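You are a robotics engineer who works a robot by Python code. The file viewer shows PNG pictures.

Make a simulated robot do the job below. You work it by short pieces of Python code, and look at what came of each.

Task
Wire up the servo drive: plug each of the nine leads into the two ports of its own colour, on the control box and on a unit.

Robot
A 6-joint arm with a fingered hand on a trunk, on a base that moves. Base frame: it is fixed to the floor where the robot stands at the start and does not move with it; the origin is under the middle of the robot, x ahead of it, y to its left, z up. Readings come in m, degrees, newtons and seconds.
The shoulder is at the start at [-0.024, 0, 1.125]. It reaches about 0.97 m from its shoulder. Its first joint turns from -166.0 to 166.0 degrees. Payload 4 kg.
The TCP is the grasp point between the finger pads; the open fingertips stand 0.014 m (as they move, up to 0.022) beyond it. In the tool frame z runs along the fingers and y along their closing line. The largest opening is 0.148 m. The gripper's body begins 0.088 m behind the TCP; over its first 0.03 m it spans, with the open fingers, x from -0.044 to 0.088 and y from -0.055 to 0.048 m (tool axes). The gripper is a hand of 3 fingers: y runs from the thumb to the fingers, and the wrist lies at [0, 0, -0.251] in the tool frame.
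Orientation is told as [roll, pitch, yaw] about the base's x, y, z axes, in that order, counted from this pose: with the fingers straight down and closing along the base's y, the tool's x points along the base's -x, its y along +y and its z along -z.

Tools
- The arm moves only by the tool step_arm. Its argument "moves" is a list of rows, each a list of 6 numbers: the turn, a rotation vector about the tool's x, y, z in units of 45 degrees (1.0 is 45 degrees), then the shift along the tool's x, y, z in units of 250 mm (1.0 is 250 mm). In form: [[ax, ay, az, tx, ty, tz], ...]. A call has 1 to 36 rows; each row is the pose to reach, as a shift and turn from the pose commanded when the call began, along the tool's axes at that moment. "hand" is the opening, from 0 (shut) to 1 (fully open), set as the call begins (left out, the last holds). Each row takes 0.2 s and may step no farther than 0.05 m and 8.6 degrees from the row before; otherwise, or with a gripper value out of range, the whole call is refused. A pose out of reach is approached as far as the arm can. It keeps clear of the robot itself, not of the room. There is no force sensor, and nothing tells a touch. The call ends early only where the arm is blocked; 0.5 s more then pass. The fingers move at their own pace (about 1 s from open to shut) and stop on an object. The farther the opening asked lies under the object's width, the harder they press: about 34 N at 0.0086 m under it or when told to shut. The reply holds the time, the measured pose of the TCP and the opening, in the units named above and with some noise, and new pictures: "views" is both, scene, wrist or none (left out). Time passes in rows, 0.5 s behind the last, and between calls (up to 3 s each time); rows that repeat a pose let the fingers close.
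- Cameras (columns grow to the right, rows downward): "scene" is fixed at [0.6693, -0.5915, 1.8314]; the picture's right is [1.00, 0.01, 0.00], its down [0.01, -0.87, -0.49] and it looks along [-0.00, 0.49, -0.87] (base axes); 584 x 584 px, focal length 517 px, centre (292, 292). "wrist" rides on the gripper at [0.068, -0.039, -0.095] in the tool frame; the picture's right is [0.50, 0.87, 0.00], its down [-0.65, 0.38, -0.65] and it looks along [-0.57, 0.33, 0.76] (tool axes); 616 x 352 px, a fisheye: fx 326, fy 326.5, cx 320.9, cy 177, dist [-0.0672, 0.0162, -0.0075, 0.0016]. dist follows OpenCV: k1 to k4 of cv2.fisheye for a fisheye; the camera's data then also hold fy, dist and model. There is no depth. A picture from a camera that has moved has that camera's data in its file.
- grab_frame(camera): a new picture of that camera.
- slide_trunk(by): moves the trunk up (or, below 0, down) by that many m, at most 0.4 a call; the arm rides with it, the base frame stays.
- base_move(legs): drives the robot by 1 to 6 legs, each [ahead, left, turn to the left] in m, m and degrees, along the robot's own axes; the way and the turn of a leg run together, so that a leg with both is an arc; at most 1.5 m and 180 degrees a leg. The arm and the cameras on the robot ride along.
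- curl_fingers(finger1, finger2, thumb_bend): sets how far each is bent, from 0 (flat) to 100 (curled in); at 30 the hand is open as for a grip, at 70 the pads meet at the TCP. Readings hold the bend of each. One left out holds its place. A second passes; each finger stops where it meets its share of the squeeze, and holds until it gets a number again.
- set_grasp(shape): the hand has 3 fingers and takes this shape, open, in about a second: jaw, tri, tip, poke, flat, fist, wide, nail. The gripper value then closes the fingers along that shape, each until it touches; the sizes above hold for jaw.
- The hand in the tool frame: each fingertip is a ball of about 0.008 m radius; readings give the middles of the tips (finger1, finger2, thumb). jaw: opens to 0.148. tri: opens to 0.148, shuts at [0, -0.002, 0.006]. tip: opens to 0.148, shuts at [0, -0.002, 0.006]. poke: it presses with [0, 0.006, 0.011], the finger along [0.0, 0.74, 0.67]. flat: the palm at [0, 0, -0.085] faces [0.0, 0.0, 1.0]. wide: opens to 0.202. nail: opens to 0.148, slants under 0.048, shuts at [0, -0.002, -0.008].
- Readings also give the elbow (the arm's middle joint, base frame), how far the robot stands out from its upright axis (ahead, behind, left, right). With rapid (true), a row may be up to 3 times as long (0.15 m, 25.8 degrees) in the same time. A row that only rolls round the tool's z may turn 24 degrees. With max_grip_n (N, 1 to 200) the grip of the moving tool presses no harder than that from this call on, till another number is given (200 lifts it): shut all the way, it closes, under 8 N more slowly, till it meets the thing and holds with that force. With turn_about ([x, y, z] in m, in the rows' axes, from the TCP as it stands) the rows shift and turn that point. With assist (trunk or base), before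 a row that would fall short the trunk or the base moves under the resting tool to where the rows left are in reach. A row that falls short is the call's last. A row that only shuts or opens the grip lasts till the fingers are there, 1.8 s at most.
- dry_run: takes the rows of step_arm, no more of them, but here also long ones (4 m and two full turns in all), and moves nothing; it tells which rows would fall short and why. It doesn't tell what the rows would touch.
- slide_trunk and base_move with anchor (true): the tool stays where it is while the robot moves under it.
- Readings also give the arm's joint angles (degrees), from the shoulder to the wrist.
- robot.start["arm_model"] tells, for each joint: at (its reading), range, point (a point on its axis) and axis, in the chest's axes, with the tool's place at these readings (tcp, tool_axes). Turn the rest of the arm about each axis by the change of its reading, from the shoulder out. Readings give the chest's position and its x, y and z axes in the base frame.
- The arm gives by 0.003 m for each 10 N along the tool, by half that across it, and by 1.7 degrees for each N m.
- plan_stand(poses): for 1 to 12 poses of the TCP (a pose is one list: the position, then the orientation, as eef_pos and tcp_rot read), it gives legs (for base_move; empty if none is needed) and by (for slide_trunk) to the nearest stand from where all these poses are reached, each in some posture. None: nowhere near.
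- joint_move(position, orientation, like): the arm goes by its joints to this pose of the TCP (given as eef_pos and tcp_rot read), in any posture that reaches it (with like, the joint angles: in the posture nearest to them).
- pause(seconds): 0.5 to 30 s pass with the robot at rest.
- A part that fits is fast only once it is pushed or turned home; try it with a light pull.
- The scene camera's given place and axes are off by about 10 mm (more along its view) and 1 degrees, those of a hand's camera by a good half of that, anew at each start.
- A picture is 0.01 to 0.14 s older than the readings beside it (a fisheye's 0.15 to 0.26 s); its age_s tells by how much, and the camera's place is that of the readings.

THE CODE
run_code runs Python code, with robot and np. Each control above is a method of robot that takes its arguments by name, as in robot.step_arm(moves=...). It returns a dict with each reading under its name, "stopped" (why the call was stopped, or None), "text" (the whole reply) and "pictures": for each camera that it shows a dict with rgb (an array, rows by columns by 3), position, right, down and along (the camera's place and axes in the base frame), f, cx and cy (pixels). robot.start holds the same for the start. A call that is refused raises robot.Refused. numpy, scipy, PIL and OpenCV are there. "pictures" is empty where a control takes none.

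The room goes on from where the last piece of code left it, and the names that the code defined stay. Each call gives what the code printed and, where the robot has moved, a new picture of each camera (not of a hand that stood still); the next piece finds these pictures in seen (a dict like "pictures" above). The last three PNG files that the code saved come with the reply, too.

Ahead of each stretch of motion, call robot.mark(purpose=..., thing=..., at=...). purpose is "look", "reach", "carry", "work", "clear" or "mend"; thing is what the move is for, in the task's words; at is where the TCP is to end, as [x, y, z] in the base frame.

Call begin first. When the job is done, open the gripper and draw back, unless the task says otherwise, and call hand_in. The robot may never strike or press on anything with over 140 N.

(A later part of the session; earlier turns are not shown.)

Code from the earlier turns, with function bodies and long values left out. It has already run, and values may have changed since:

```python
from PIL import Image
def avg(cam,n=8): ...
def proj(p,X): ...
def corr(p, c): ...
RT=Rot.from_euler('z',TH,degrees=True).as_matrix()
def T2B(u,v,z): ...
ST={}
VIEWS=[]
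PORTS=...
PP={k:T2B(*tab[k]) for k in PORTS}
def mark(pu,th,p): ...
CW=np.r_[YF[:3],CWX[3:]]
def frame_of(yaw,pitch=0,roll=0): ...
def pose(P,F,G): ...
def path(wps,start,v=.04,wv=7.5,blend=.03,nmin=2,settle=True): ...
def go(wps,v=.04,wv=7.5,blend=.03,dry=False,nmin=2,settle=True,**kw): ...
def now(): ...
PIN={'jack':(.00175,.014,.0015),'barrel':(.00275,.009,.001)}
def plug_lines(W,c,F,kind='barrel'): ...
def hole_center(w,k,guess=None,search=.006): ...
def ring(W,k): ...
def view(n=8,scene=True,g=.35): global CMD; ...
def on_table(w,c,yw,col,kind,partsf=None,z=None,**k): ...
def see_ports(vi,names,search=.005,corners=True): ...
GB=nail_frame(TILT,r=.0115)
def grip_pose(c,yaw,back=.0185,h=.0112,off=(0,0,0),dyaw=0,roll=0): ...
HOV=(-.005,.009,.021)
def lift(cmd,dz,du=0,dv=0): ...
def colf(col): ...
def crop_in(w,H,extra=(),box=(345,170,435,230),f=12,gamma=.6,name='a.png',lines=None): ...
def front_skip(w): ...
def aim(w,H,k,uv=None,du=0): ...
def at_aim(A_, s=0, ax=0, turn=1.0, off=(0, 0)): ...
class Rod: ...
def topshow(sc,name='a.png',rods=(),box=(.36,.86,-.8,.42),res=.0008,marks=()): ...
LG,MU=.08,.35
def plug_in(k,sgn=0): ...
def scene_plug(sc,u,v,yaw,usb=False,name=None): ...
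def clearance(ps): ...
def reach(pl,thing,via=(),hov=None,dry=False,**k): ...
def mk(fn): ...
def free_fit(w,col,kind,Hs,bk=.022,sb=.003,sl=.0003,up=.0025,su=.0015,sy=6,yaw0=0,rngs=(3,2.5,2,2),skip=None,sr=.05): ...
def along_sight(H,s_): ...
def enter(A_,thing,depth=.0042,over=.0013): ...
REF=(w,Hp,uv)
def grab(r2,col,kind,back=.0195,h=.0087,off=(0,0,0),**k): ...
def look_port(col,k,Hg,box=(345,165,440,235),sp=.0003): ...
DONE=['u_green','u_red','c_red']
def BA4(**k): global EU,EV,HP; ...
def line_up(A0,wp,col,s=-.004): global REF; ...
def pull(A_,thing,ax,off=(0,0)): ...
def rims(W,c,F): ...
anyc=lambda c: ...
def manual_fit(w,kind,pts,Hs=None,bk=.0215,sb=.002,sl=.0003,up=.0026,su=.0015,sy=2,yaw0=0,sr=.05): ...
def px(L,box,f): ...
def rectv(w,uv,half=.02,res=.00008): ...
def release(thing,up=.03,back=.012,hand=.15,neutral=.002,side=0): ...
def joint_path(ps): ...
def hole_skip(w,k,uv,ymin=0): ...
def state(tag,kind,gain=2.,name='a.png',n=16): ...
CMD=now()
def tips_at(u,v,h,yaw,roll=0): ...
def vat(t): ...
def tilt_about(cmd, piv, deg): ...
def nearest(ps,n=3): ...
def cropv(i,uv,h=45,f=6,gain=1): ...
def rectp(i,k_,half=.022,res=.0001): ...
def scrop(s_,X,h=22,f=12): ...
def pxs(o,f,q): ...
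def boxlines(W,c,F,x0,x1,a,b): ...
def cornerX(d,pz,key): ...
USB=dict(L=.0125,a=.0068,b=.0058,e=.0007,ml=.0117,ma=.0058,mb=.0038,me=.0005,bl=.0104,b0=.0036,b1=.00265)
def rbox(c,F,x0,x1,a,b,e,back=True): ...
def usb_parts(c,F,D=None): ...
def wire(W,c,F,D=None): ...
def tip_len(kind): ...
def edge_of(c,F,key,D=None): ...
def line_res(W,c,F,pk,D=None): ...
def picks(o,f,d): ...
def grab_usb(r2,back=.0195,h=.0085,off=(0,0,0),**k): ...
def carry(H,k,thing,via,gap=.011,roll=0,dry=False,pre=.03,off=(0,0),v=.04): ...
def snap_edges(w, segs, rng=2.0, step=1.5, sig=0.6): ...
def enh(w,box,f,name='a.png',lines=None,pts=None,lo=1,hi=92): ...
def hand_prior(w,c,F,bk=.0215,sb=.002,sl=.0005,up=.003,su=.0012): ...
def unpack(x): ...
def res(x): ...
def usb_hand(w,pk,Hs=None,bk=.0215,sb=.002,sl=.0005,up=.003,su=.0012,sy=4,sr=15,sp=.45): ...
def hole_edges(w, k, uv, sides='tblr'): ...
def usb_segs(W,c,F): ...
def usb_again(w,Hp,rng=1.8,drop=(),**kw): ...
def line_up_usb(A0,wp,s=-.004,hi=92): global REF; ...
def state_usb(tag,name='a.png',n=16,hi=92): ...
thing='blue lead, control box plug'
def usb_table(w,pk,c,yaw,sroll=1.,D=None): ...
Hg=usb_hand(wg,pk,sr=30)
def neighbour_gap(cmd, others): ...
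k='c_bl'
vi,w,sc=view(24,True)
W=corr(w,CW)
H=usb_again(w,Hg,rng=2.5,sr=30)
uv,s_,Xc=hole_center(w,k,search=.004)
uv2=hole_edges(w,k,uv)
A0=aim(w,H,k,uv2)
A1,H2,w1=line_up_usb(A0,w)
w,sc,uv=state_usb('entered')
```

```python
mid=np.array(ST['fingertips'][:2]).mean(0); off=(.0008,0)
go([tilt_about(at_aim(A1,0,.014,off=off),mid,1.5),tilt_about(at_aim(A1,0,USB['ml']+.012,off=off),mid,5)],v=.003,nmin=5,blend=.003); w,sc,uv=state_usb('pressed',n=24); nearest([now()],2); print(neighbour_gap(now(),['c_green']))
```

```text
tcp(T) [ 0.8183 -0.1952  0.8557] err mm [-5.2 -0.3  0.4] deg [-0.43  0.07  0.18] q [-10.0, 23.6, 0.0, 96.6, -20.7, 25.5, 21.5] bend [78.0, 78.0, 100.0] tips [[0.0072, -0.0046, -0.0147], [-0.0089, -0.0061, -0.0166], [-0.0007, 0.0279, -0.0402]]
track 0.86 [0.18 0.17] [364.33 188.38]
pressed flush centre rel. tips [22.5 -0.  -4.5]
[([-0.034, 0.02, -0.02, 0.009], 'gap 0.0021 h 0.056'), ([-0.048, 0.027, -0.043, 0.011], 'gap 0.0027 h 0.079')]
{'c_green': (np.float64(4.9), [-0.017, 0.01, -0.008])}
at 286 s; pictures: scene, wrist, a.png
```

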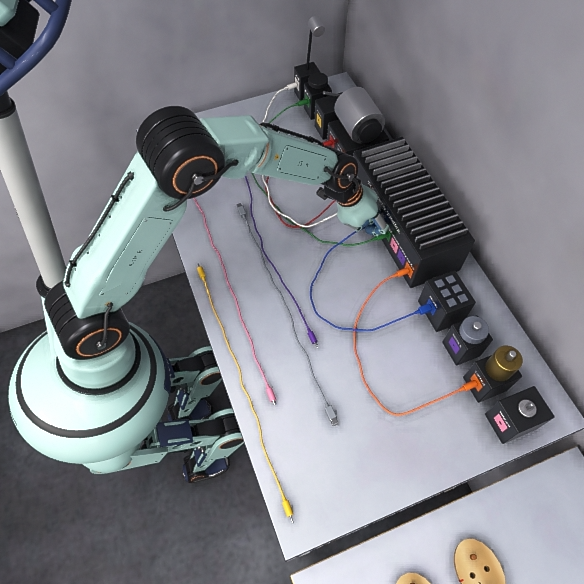

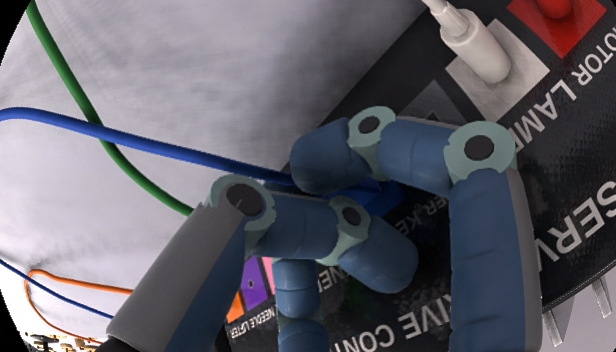

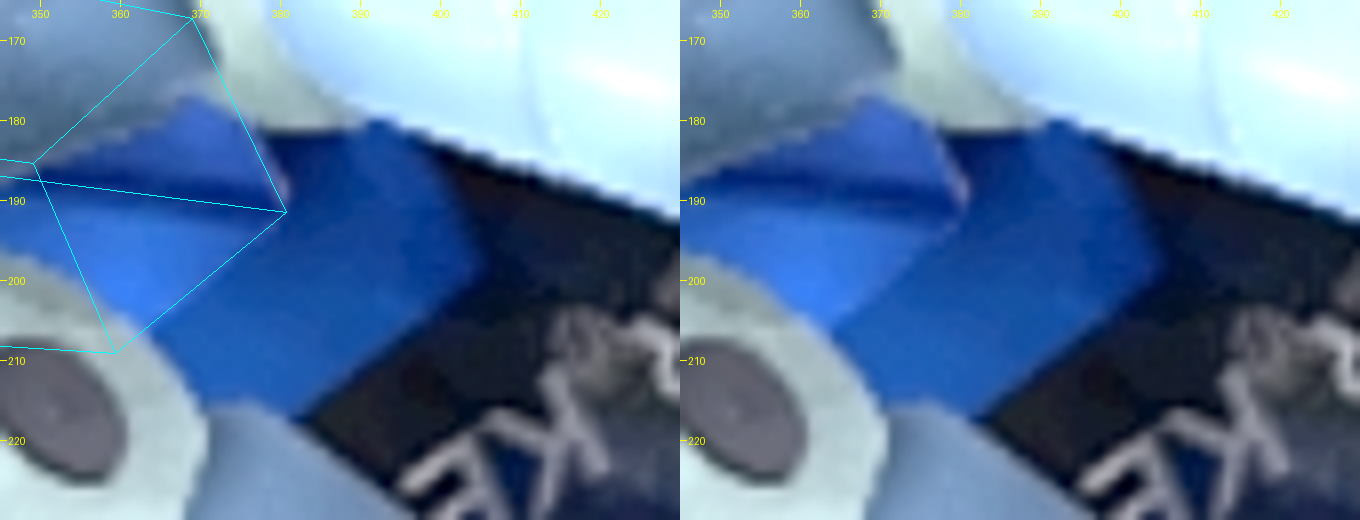

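```python
g=tilt_about(at_aim(A1,0,USB['ml']-.0025,off=off),mid,5); mark('work',thing,g[0]); go([g],v=.006,nmin=4)
w,sc,uv=state_usb('pulled',n=24); sc=avg('scene',10); topshow(sc,'b.png',res=.001)
```

```text
tcp(T) [ 0.8094 -0.1947  0.8561] err mm [0.3 0.2 0.8] deg [-0.35 -0.03  0.25] q [-10.2, 22.4, 0.0, 98.8, -21.6, 24.5, 22.6] bend [76.0, 76.0, 100.0] tips [[0.0059, 0.0009, -0.0123], [-0.0105, -0.0001, -0.0138], [0.0, 0.0279, -0.0384]]
track 0.91 [-0.4   0.29] [375.94 190.87]
pulled flush centre rel. tips [25.1 -0.  -5. ]
at 288 s; pictures: scene, wrist, a.png, b.png
```

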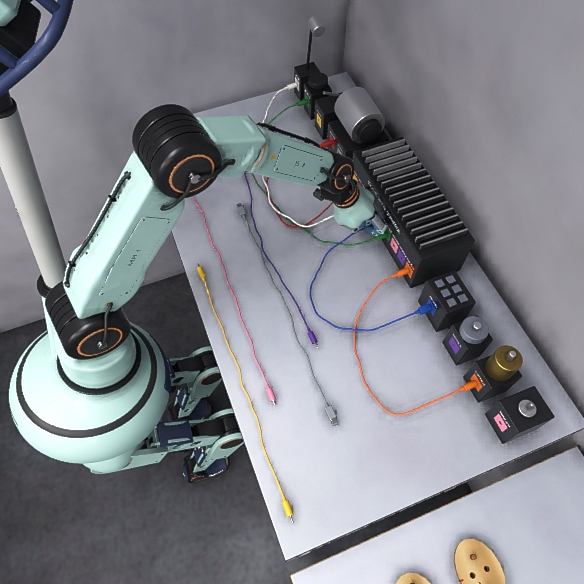

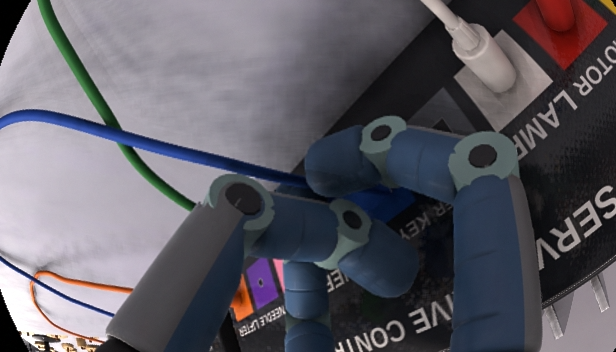

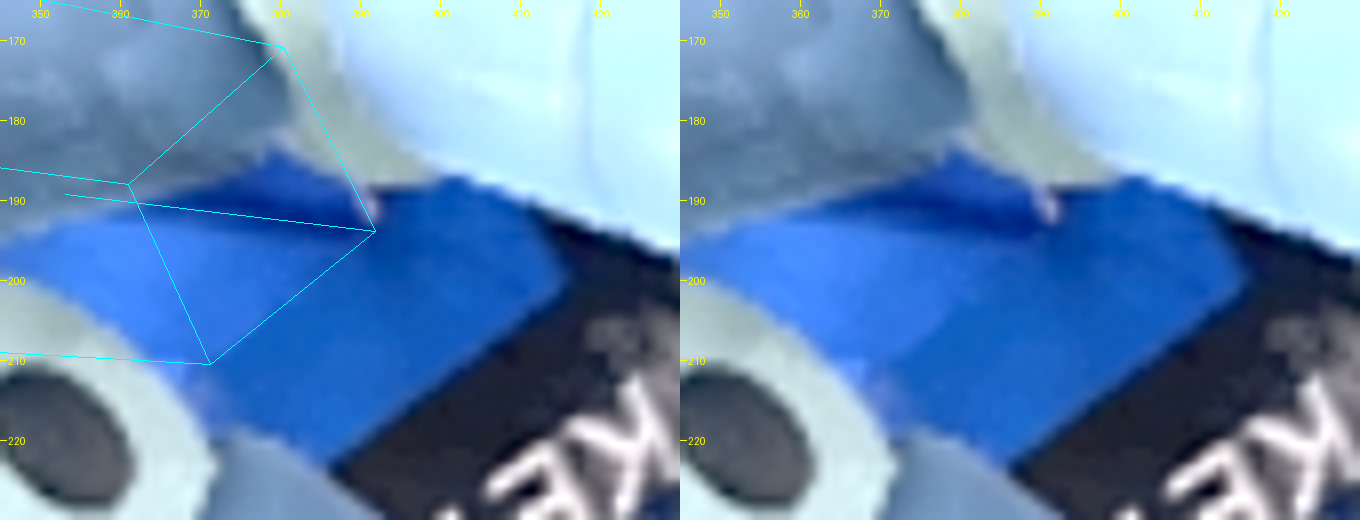

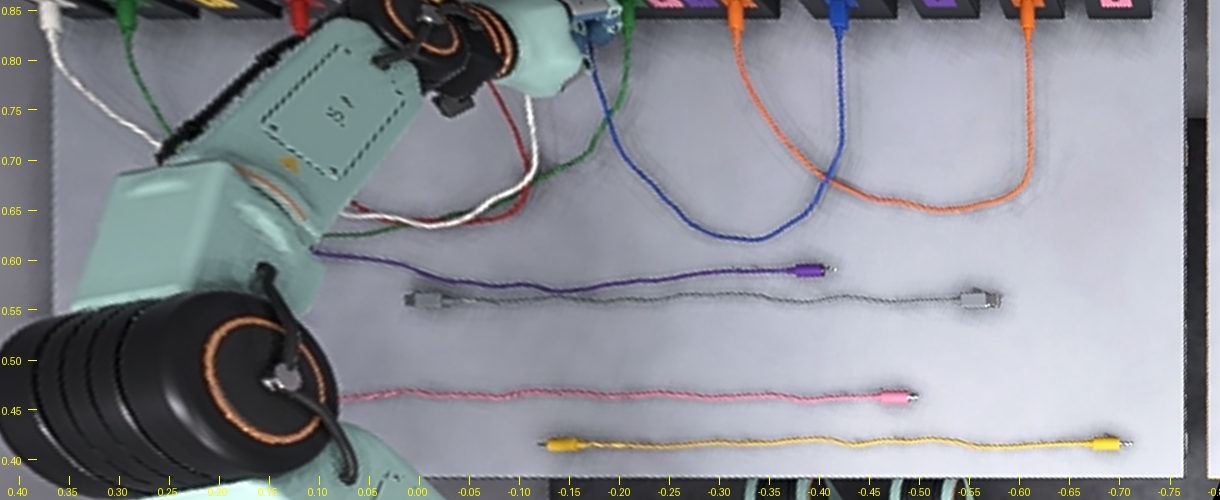

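```python
DONE.append('c_bl')
purple=np.array([(.612,.165,.006),(.611,.13,.006),(.606,.08,.002),(.595,.01,.002),(.578,-.05,.002),(.572,-.14,.002),(.58,-.22,.002),(.589,-.3,.002),(.59,-.37,.006),(.591,-.405,.006)])
rods=[]
viaP=[(.595,-.405,.04,-88),(.63,-.46,.085,-65),(.70,-.52,.095,-28),(.76,-.53,.066,-5)]
rd=Rod(purple,LG,MU); rd.carry(1,viaP+plug_in('u_pur')); d=rd.x[0]-rd.x[2]; y_=np.degrees(np.arctan2(d[1],d[0])); print(rd.x[0].round(3),y_); rods.append((rd.x.copy(),(255,0,0)))
q=rd.x[0]; rd.carry(0,[(q[0]+.005,q[1]-.015,.045,y_),(.65,-.17,.11,50),(.73,-.27,.095,12)]+plug_in('c_pur')); rods.append((rd.x.copy(),(0,255,255)))
topshow(sc,'b.png',rods,res=.001)
pr=scene_plug(sc,.590,-.391,-90)
n0=lift(CMD,0,.002); w1=lift(n0,.03,-.014); hv=grip_pose(pr['c'],pr['yaw'],off=HOV,back=.0195,h=.0089)
via=[pose(T2B(.735,-.235,.93),frame_of(-25),GB),pose(T2B(.63,-.32,.915),frame_of(-72),GB)]
ps=path([w1]+via+[lift(hv,.028),hv],CMD,.045,8,.03); clearance(ps[2:]); _=joint_path(ps)
```

```text
[ 0.602 -0.061  0.006] 96.55653470841091
scene plug [ 0.59   -0.3932] yaw -90.1 ncc 0.87
clear: box 0.043 table 0.023 wall 0.516 rows 15
min |j5| 25 max step [ 3.  3.  3.  3.  2. 10.] range [-11.   4. 100. -37.  25.  22.] [ -1.  21. 122. -21.  47. 120.] err 0.0
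at 288 s; pictures: b.png
```

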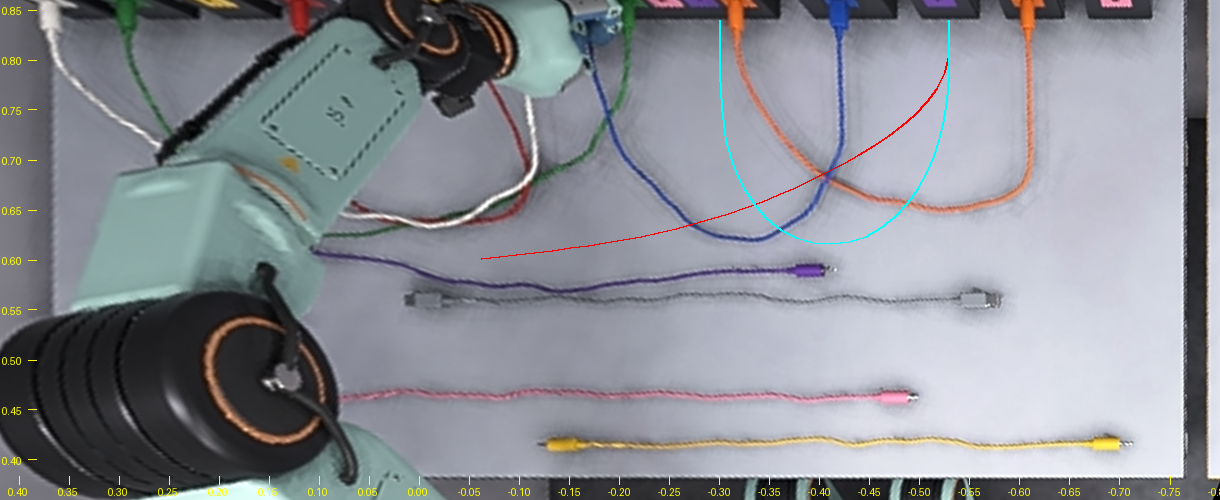

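```python
release(thing)
thing='purple lead, needle unit plug'
reach(pr,thing,via=via,back=.0195,h=.0089)
vi,w,sc=view(12); r2=on_table(w,pr['c'],pr['yaw'],colf('pur'),'jack',skip=front_skip(w))
crop_in(w,r2,box=(250,90,420,220),f=6,lines=plug_lines(r2['W'],r2['c'],r2['F'],'jack')+rims(r2['W'],r2['c'],r2['F']))
```

```text
clear: box 0.030 table 0.023 wall 0.516 rows 16
tcp(T) [ 0.5985 -0.3665  0.8401] err mm [-0.5 -0.  -0.6] deg [-0.02 -0.03  0.29] q [-0.8, 10.7, 0.0, 122.5, -37.6, 42.1, 120.5] bend [69.0, 69.0, 100.0] tips [[0.0161, 0.01, -0.008], [-0.016, 0.0094, -0.008], [-0.0001, 0.0269, -0.0373]]
pur on table [ 0.5894 -0.3908  0.8262] -89.9 rms 0.53 n 75
at 294 s; pictures: scene, wrist, a.png
```

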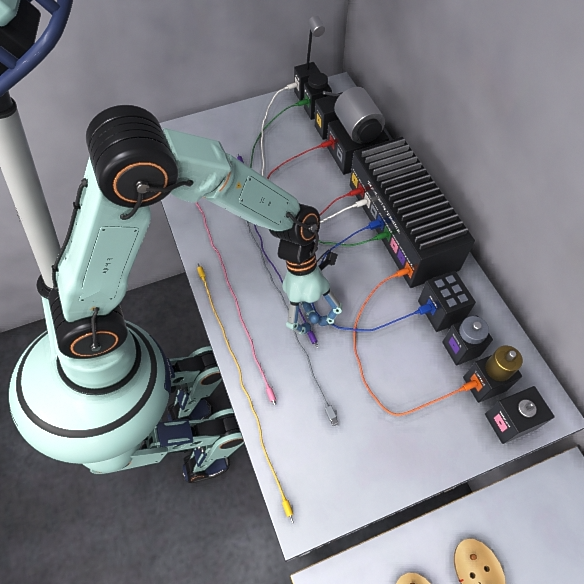

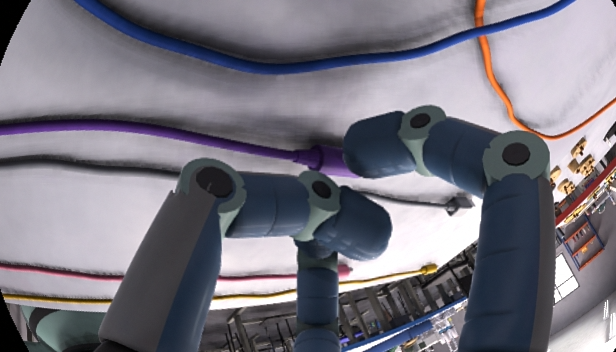

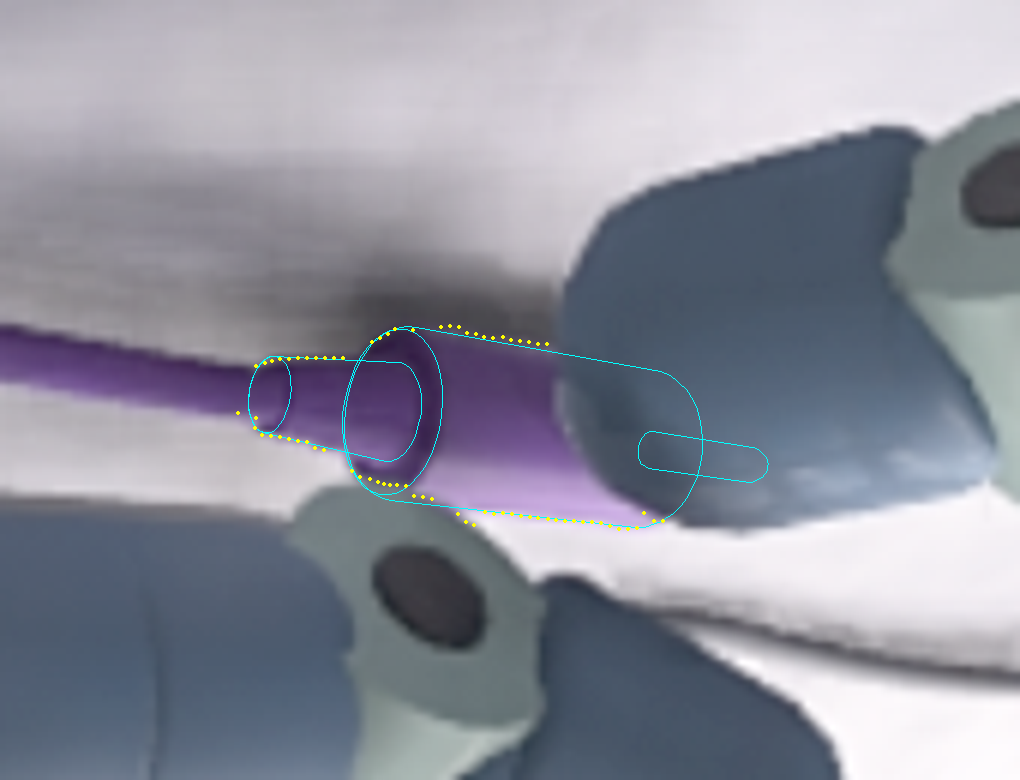

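```python
Hg,wg=grab(r2,'pur','jack',back=.019)
```

```text
[[0.6052, -0.3755, 0.0116], [0.5731, -0.375, 0.0114]]
before [[-15.3, 15.8, 5.4], [-15.8, -16.3, 5.2]]
tcp(T) [ 0.5891 -0.3697  0.8203] err mm [-0.2 -0.1  0.8] deg [-0.   -0.06  0.1 ] q [-0.4, 12.2, 0.0, 124.9, -40.5, 38.9, 123.9] bend [77.0, 77.0, 100.0] tips [[0.0085, 0.0012, -0.0136], [-0.0081, -0.0006, -0.0155], [0.0004, 0.0279, -0.0384]]
free tip [-1.  43.9  7.6] px [402.1 195.4] c rel. tips [22.5 -0.  -2.3] yaw -1.3 tilt 24.2 roll 0.0 rms 0.43 n 41 world [ 0.5888 -0.3865  0.8313] [-91.1  -0.2   0.1]
at 297 s; pictures: scene, wrist, a.png
```

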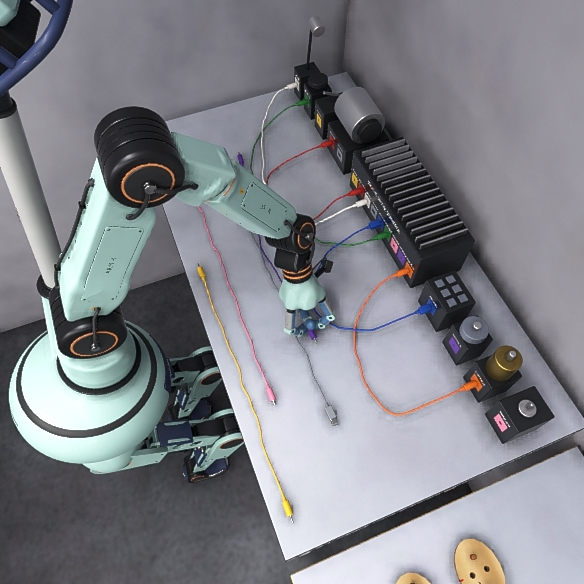

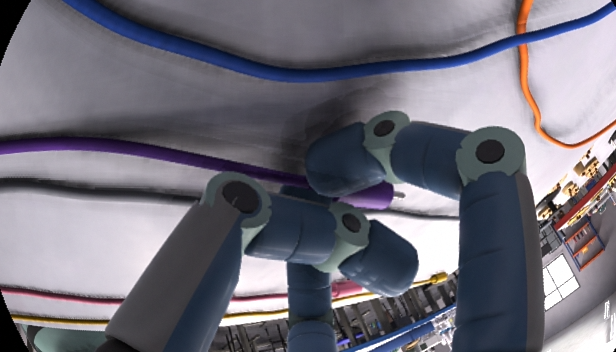

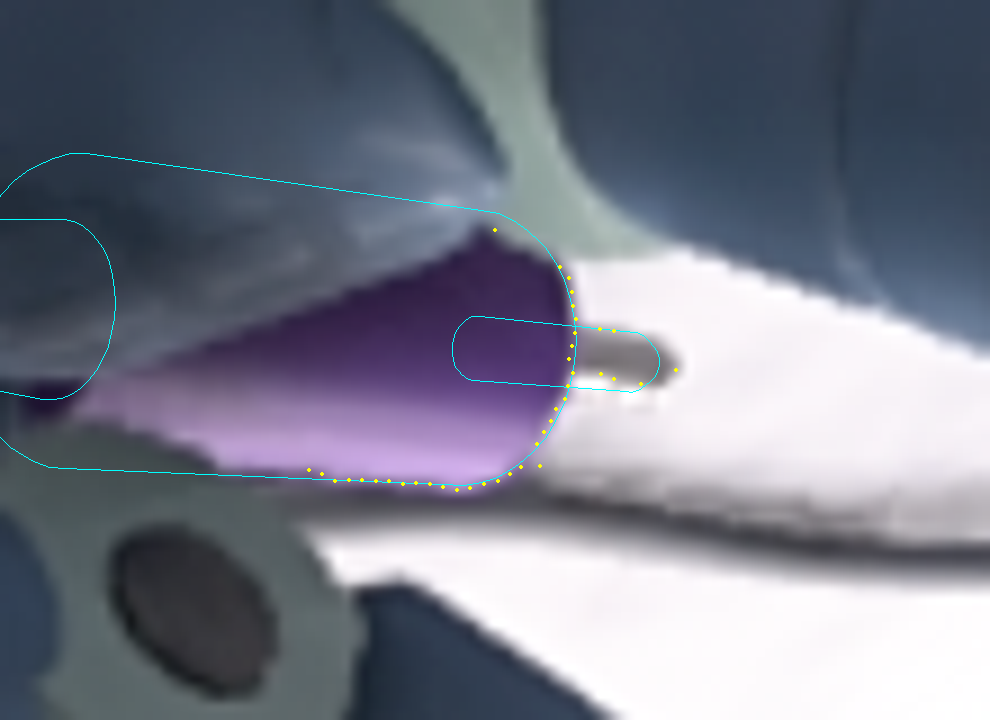

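```python
k='u_pur'
carry(Hg,k,thing,viaP,gap=.012,pre=.032)
H,A0,w,sc=look_port('pur',k,Hg)
enh(w,(350,175,440,225),12,'b.png')
```

```text
clear: box 0.035 table 0.012 wall 0.633 rows 17
tcp(T) [ 0.786  -0.5307  0.8504] err mm [-0.1 -1.  -1.9] deg [-0.25 -0.08 -0.29] q [29.2, 28.6, 0.0, 90.0, 31.3, 33.6, -52.4] bend [77.0, 77.0, 100.0] tips [[0.0085, 0.0012, -0.0136], [-0.0081, -0.0006, -0.0155], [0.0004, 0.0279, -0.0384]]
['u_pink+ 0.92 [-2.3  0. ]', 'u_pur 0.96 [-0.9  0.1]']
cost 194.5 n 686 CW [ 0.0012  0.0014  0.0031 -0.0001  0.0032 -0.0029] sd [0.0002 0.0007 0.0006 0.0006 0.0008 0.0006]
  TH 22.10 U0 0.8413 ZP 0.8634 ZA 0.8254 [0.0009 0.0006 0.0007 0.0008] stand [-0.002  -0.0027  0.0031  0.0044 -0.0038  0.0102 -0.001  -0.     -0.0009] intr [-0.  0.  0.] HS 0.01460 pitch 0.03499
port tip [-1.6 44.7  5.3] px [403.4 200.5] c rel. tips [22.3 -0.  -2.6] yaw -2.1 tilt 21.1 roll 0.0 rms 0.44 n 49 world [ 0.803  -0.5301  0.8637] [-0.9  3.1 -0.1]
port tip [-1.6 44.7  5.4] px [403.4 200.5] c rel. tips [22.3 -0.  -2.6] yaw -2.1 tilt 21.1 roll 0.0 rms 0.43 n 48 world [ 0.803  -0.5301  0.8636] [-0.9  3.1  0. ]
free tip [-0.4 44.   3.7] px [404.7 200.9] c rel. tips [20.9 -0.  -3.1] yaw -0.7 tilt 18.8 roll 0.0 rms 0.29 n 46 world [ 0.8017 -0.5295  0.8638] [0.6 5.4 0. ]
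hole px [417.2 198.5] score 1.00 map off [-0.  -0.6  0.2] tip-hole [-12.    -0.34   1.49] ray [ 0.83 -0.42 -0.38]
score 0.95687914
at 301 s; pictures: scene, wrist, a.png, b.png
```

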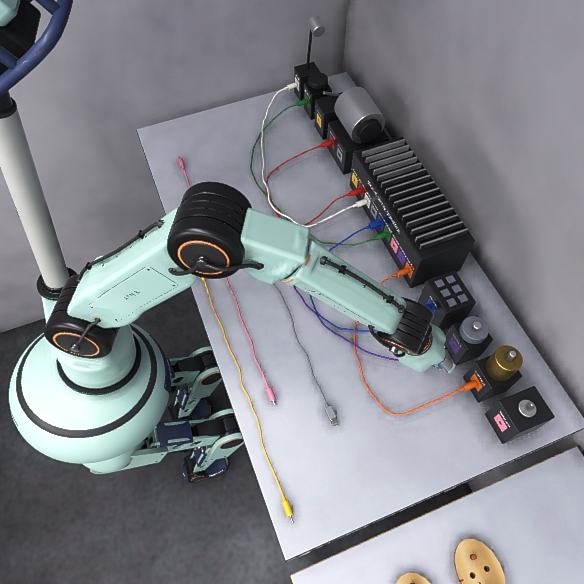

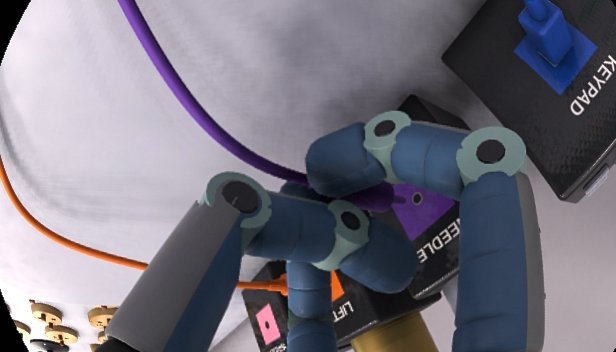

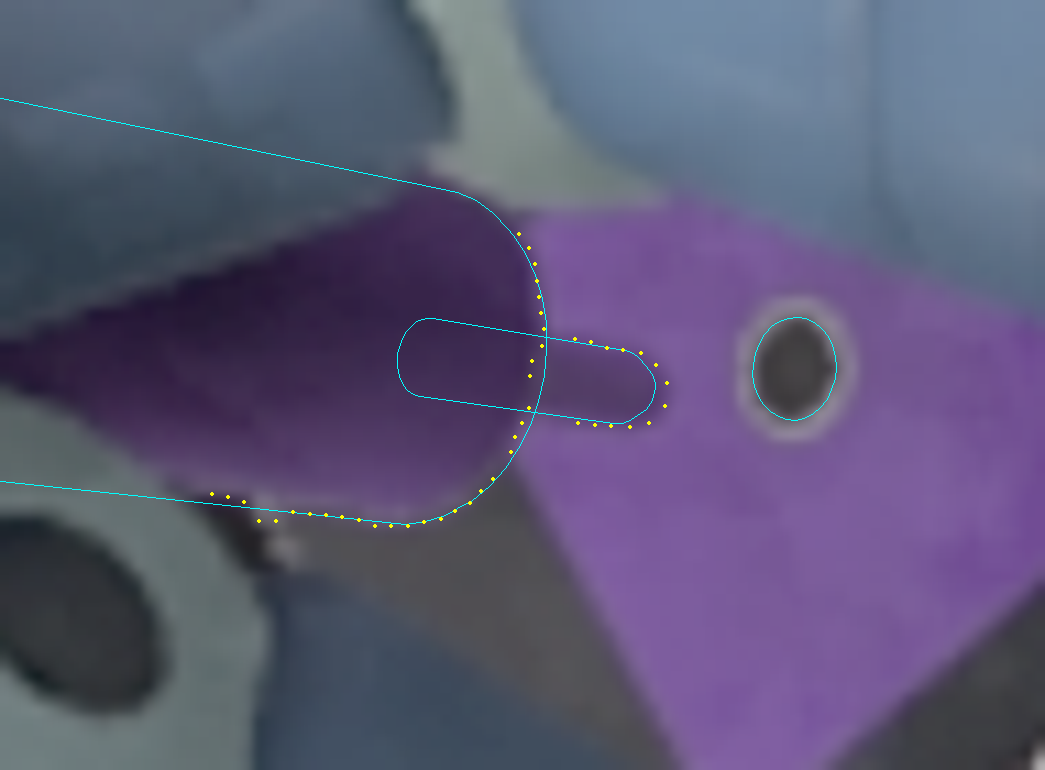

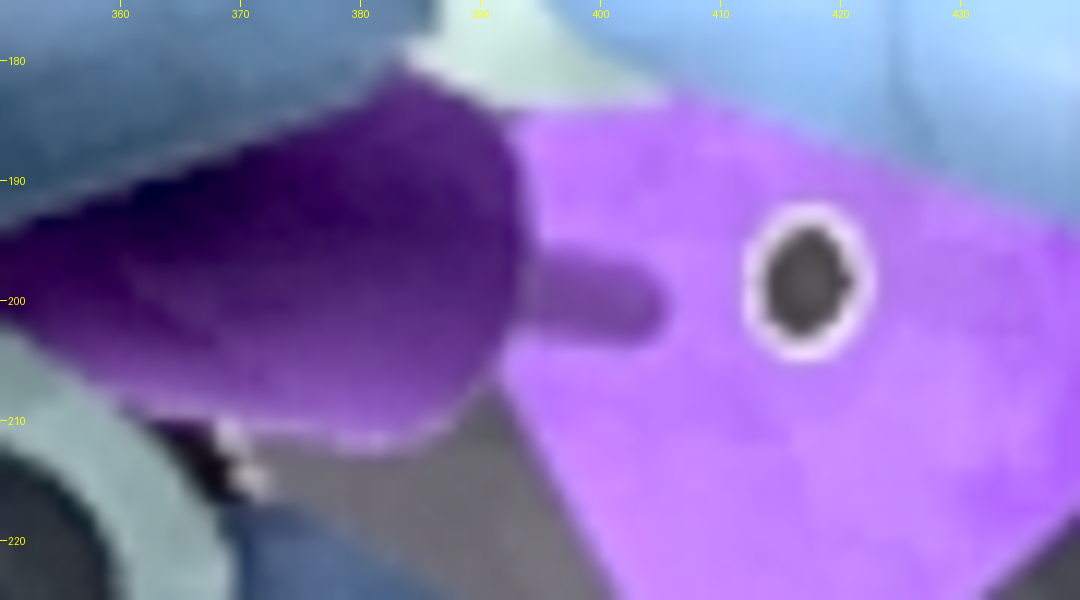

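```python
uv=A0['uv']; sk=hole_skip(w,k,uv)
Hf=free_fit(w,'pur','jack',H,bk=.0215,sb=.0015,skip=sk); A0=aim(w,Hf,k,uv)
A1,H2=line_up(A0,w,'pur'); enh(REF[0],(370,180,430,220),16,'b.png')
```

```text
free tip [-0.2 43.8  3.4] px [404.8 200.9] c rel. tips [20.6 -0.  -3.1] yaw -0.5 tilt 18.7 roll 0.0 rms 0.28 n 48 world [ 0.8014 -0.5294  0.8639] [0.8 5.5 0. ]
hole px [417.2 198.5] score 1.00 map off [-0.  -0.6  0.2] tip-hole [-13.65   1.07   2.91] ray [ 0.83 -0.42 -0.38]
tcp(T) [ 0.7959 -0.5285  0.8551] err mm [0.5 0.2 0.8] deg [ 0.19 -0.15  0.04] q [27.8, 31.2, 0.0, 82.3, 21.4, 41.3, -41.3] bend [77.0, 77.0, 100.0] tips [[0.0085, 0.0012, -0.0136], [-0.0081, -0.0006, -0.0155], [0.0004, 0.0279, -0.0384]]
track 0.93 [ 0.42 -0.32] [404.21 198.68]
port tip [-0.4 43.8  3.5] px [404.3 200.9] c rel. tips [20.6  0.  -3.1] yaw -0.7 tilt 18.8 roll 0.0 rms 0.38 n 33 world [ 0.8121 -0.5284  0.8659] [-0.2  0.   0.2]
hole px [404.2 198.7] score 1.00 map off [-0.  -0.2 -0.1] tip-hole [-2.82  1.39  2.76] ray [ 0.76 -0.45 -0.47]
tip px before [[404.8 200.9]]
at 302 s; pictures: scene, wrist, a.png, b.png
```

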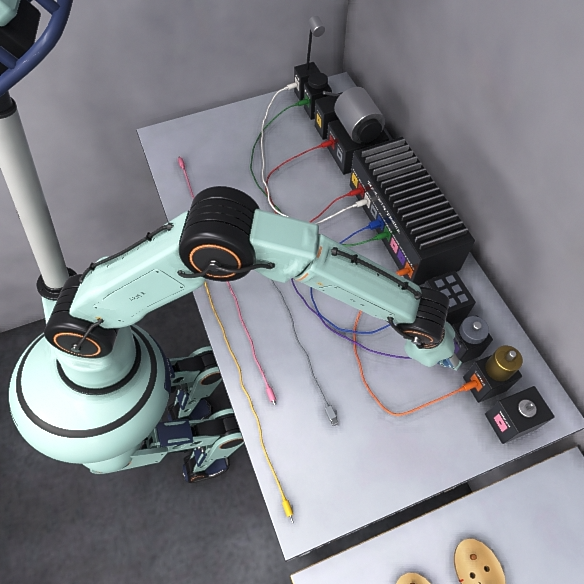

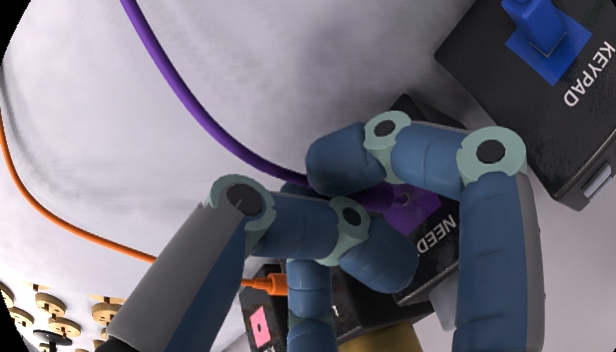

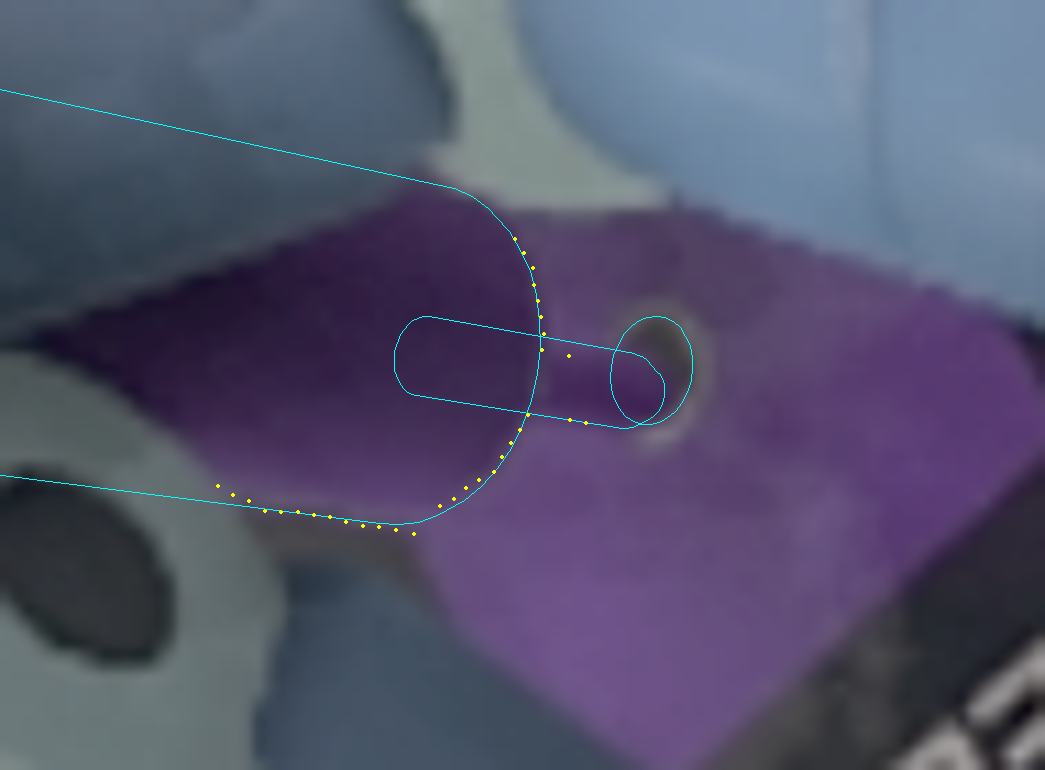

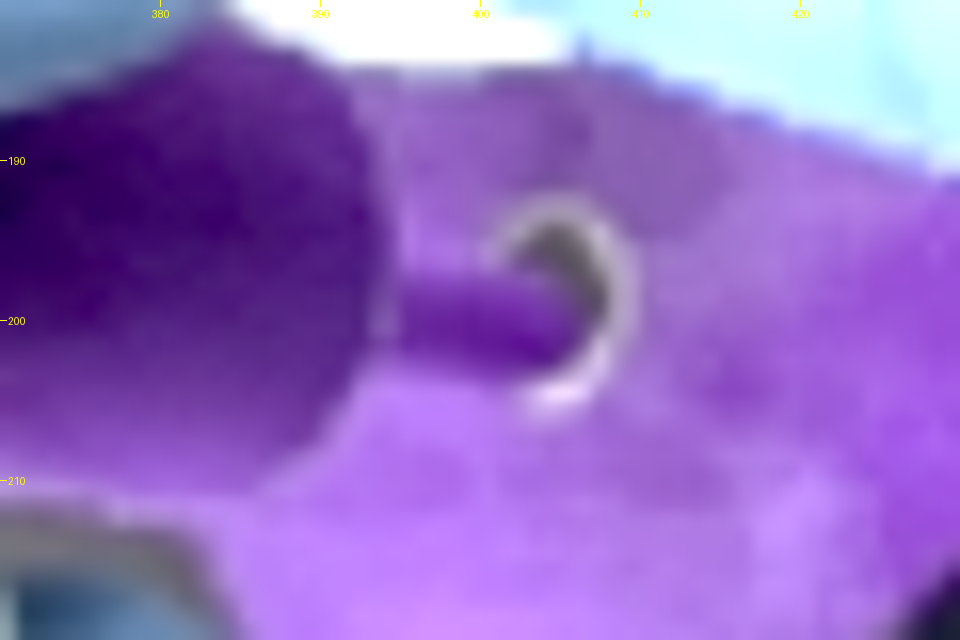

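```python
enter(A1,thing,depth=.0058); w,sc,uv=state('entered','jack',2.2)
```

```text
tcp(T) [ 0.8029 -0.5306  0.8519] err mm [-1.2 -0.4  0.5] deg [0.08 0.15 0.08] q [27.4, 32.7, 0.0, 79.9, 20.2, 42.4, -39.8] bend [77.0, 77.0, 100.0] tips [[0.0092, 0.0004, -0.0145], [-0.0081, -0.0006, -0.0155], [0.0004, 0.0279, -0.0384]]
track 0.93 [-0.76 -0.11] [398.67 201.11]
entered flush centre rel. tips [30.2 -0.4 -3. ]
at 304 s; pictures: scene, wrist, a.png
```

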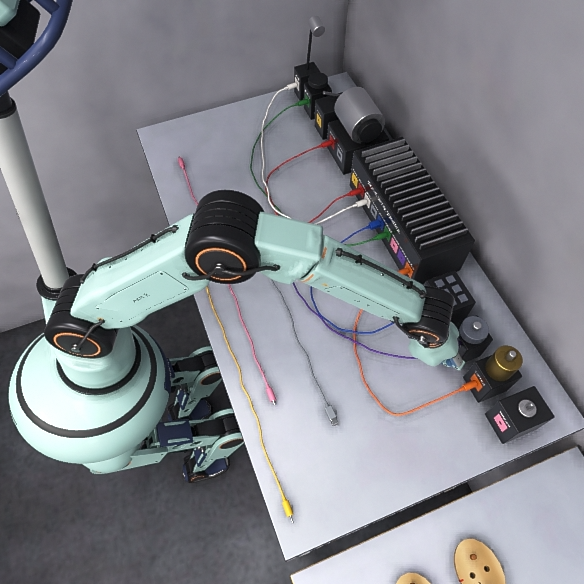

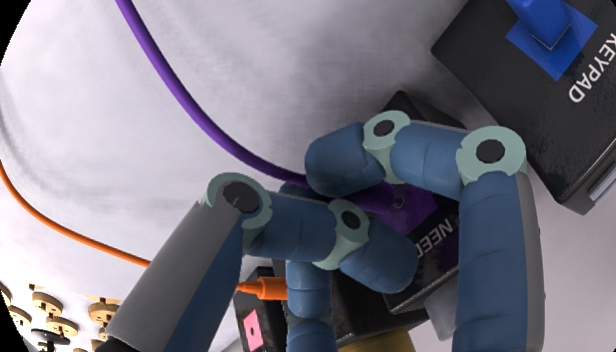

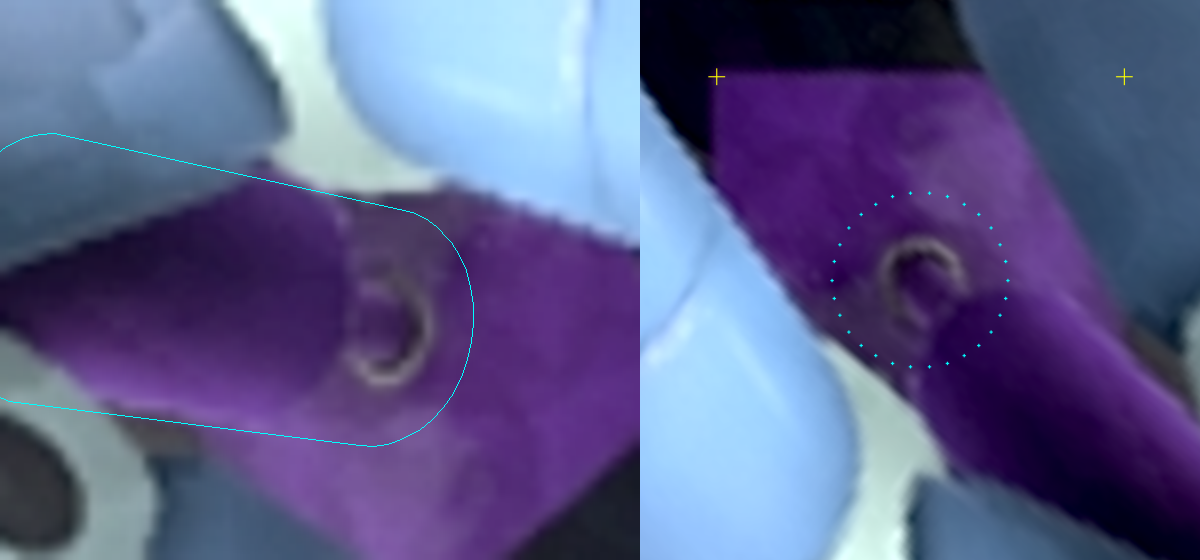

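```python
def press(A_,kind,over,lean,off,gain=2.):
    global MID
    MID=np.array(ST['fingertips'][:2]).mean(0); pin=PIN[kind][1]
    go([tilt_about(at_aim(A_,0,pin+.0015,off=off),MID,lean*.3),tilt_about(at_aim(A_,0,pin+over,off=off),MID,lean)],v=.003,nmin=5,blend=.003)
    r_=state_usb('pressed',n=24) if kind=='usb' else state('pressed',kind,gain); nearest([now()],2); return r_
def tug(A_,kind,thing,back,lean,off,gain=2.):
    g=tilt_about(at_aim(A_,0,PIN[kind][1]-back,off=off),MID,lean); mark('work',thing,g[0]); go([g],v=.006,nmin=4)
    return state_usb('pulled',n=24) if kind=='usb' else state('pulled',kind,gain)
off=(.0003,0); nearest([tilt_about(at_aim(A1,0,.0134+.005,off=off),np.array(ST['fingertips'][:2]).mean(0),6)],2)
w,sc,uv=press(A1,'jack',.009,6,off,2.4)
```

```text
[([-0.034, 0.02, -0.02, 0.009], 'gap 0.0041 h 0.050'), ([0.034, 0.02, -0.02, 0.009], 'gap 0.0046 h 0.050')]
tcp(T) [ 0.8181 -0.5299  0.8528] err mm [-3.8 -0.1  0.6] deg [0.16 0.02 0.06] q [27.8, 32.3, 0.0, 82.5, 28.0, 36.1, -46.7] bend [78.0, 78.0, 100.0] tips [[0.0085, -0.0032, -0.0174], [-0.0081, -0.0045, -0.0174], [0.0004, 0.0279, -0.0384]]
track 0.83 [-0.24  0.21] [371.96 191.24]
pressed flush centre rel. tips [20.9 -0.2 -3.6]
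[([-0.034, 0.02, -0.02, 0.009], 'gap 0.0039 h 0.050'), ([0.034, 0.02, -0.02, 0.009], 'gap 0.0045 h 0.050')]
at 306 s; pictures: scene, wrist, a.png
```

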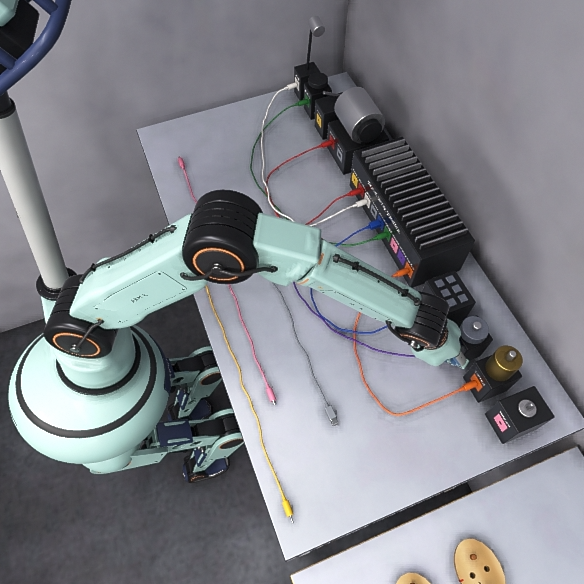

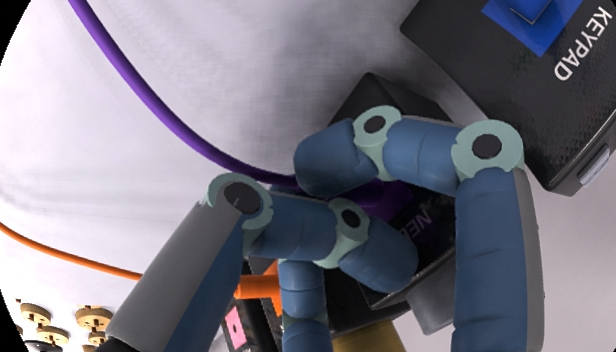

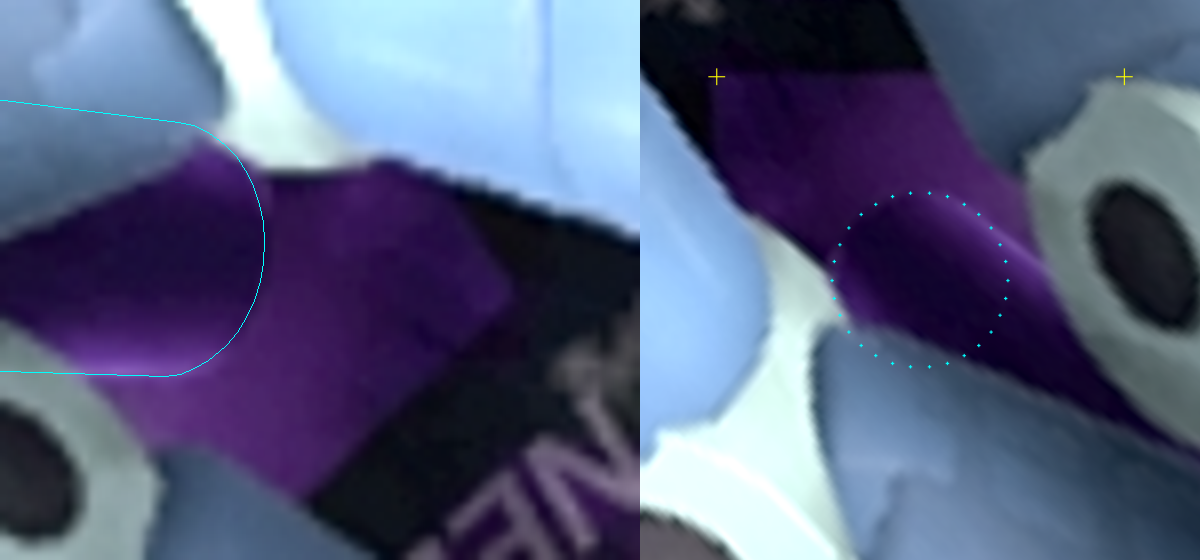

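```python
w,sc,uv=tug(A1,'jack',thing,.0012,6,off,2.4)
wl=VIEWS[-4][0]; W=corr(wl,CW); c=PP['u_bl']-RT[:,0]*USB['L']
Image.fromarray(np.hstack([np.array(enh(wl,(495,0,605,95),6,None,lines=L_,hi=98)) for L_ in(boxlines(W,c,frame_of(0),-USB['L'],USB['L'],USB['a'],USB['b']),None)])).save('b.png')
sc=avg('scene',8); topshow(sc,'c.png',res=.001)
```

```text
tcp(T) [ 0.8129 -0.5302  0.8526] err mm [ 1.2 -0.4  0.4] deg [0.02 0.14 0.03] q [28.0, 31.2, 0.0, 84.3, 28.6, 35.4, -47.6] bend [77.0, 77.0, 100.0] tips [[0.008, 0.001, -0.0142], [-0.0089, 0.001, -0.0143], [0.0004, 0.0279, -0.0384]]
track 0.85 [-1.1  -1.19] [378.37 190.58]
pulled flush centre rel. tips [20.3 -0.2 -4. ]
at 307 s; pictures: scene, wrist, a.png, b.png, c.png
```

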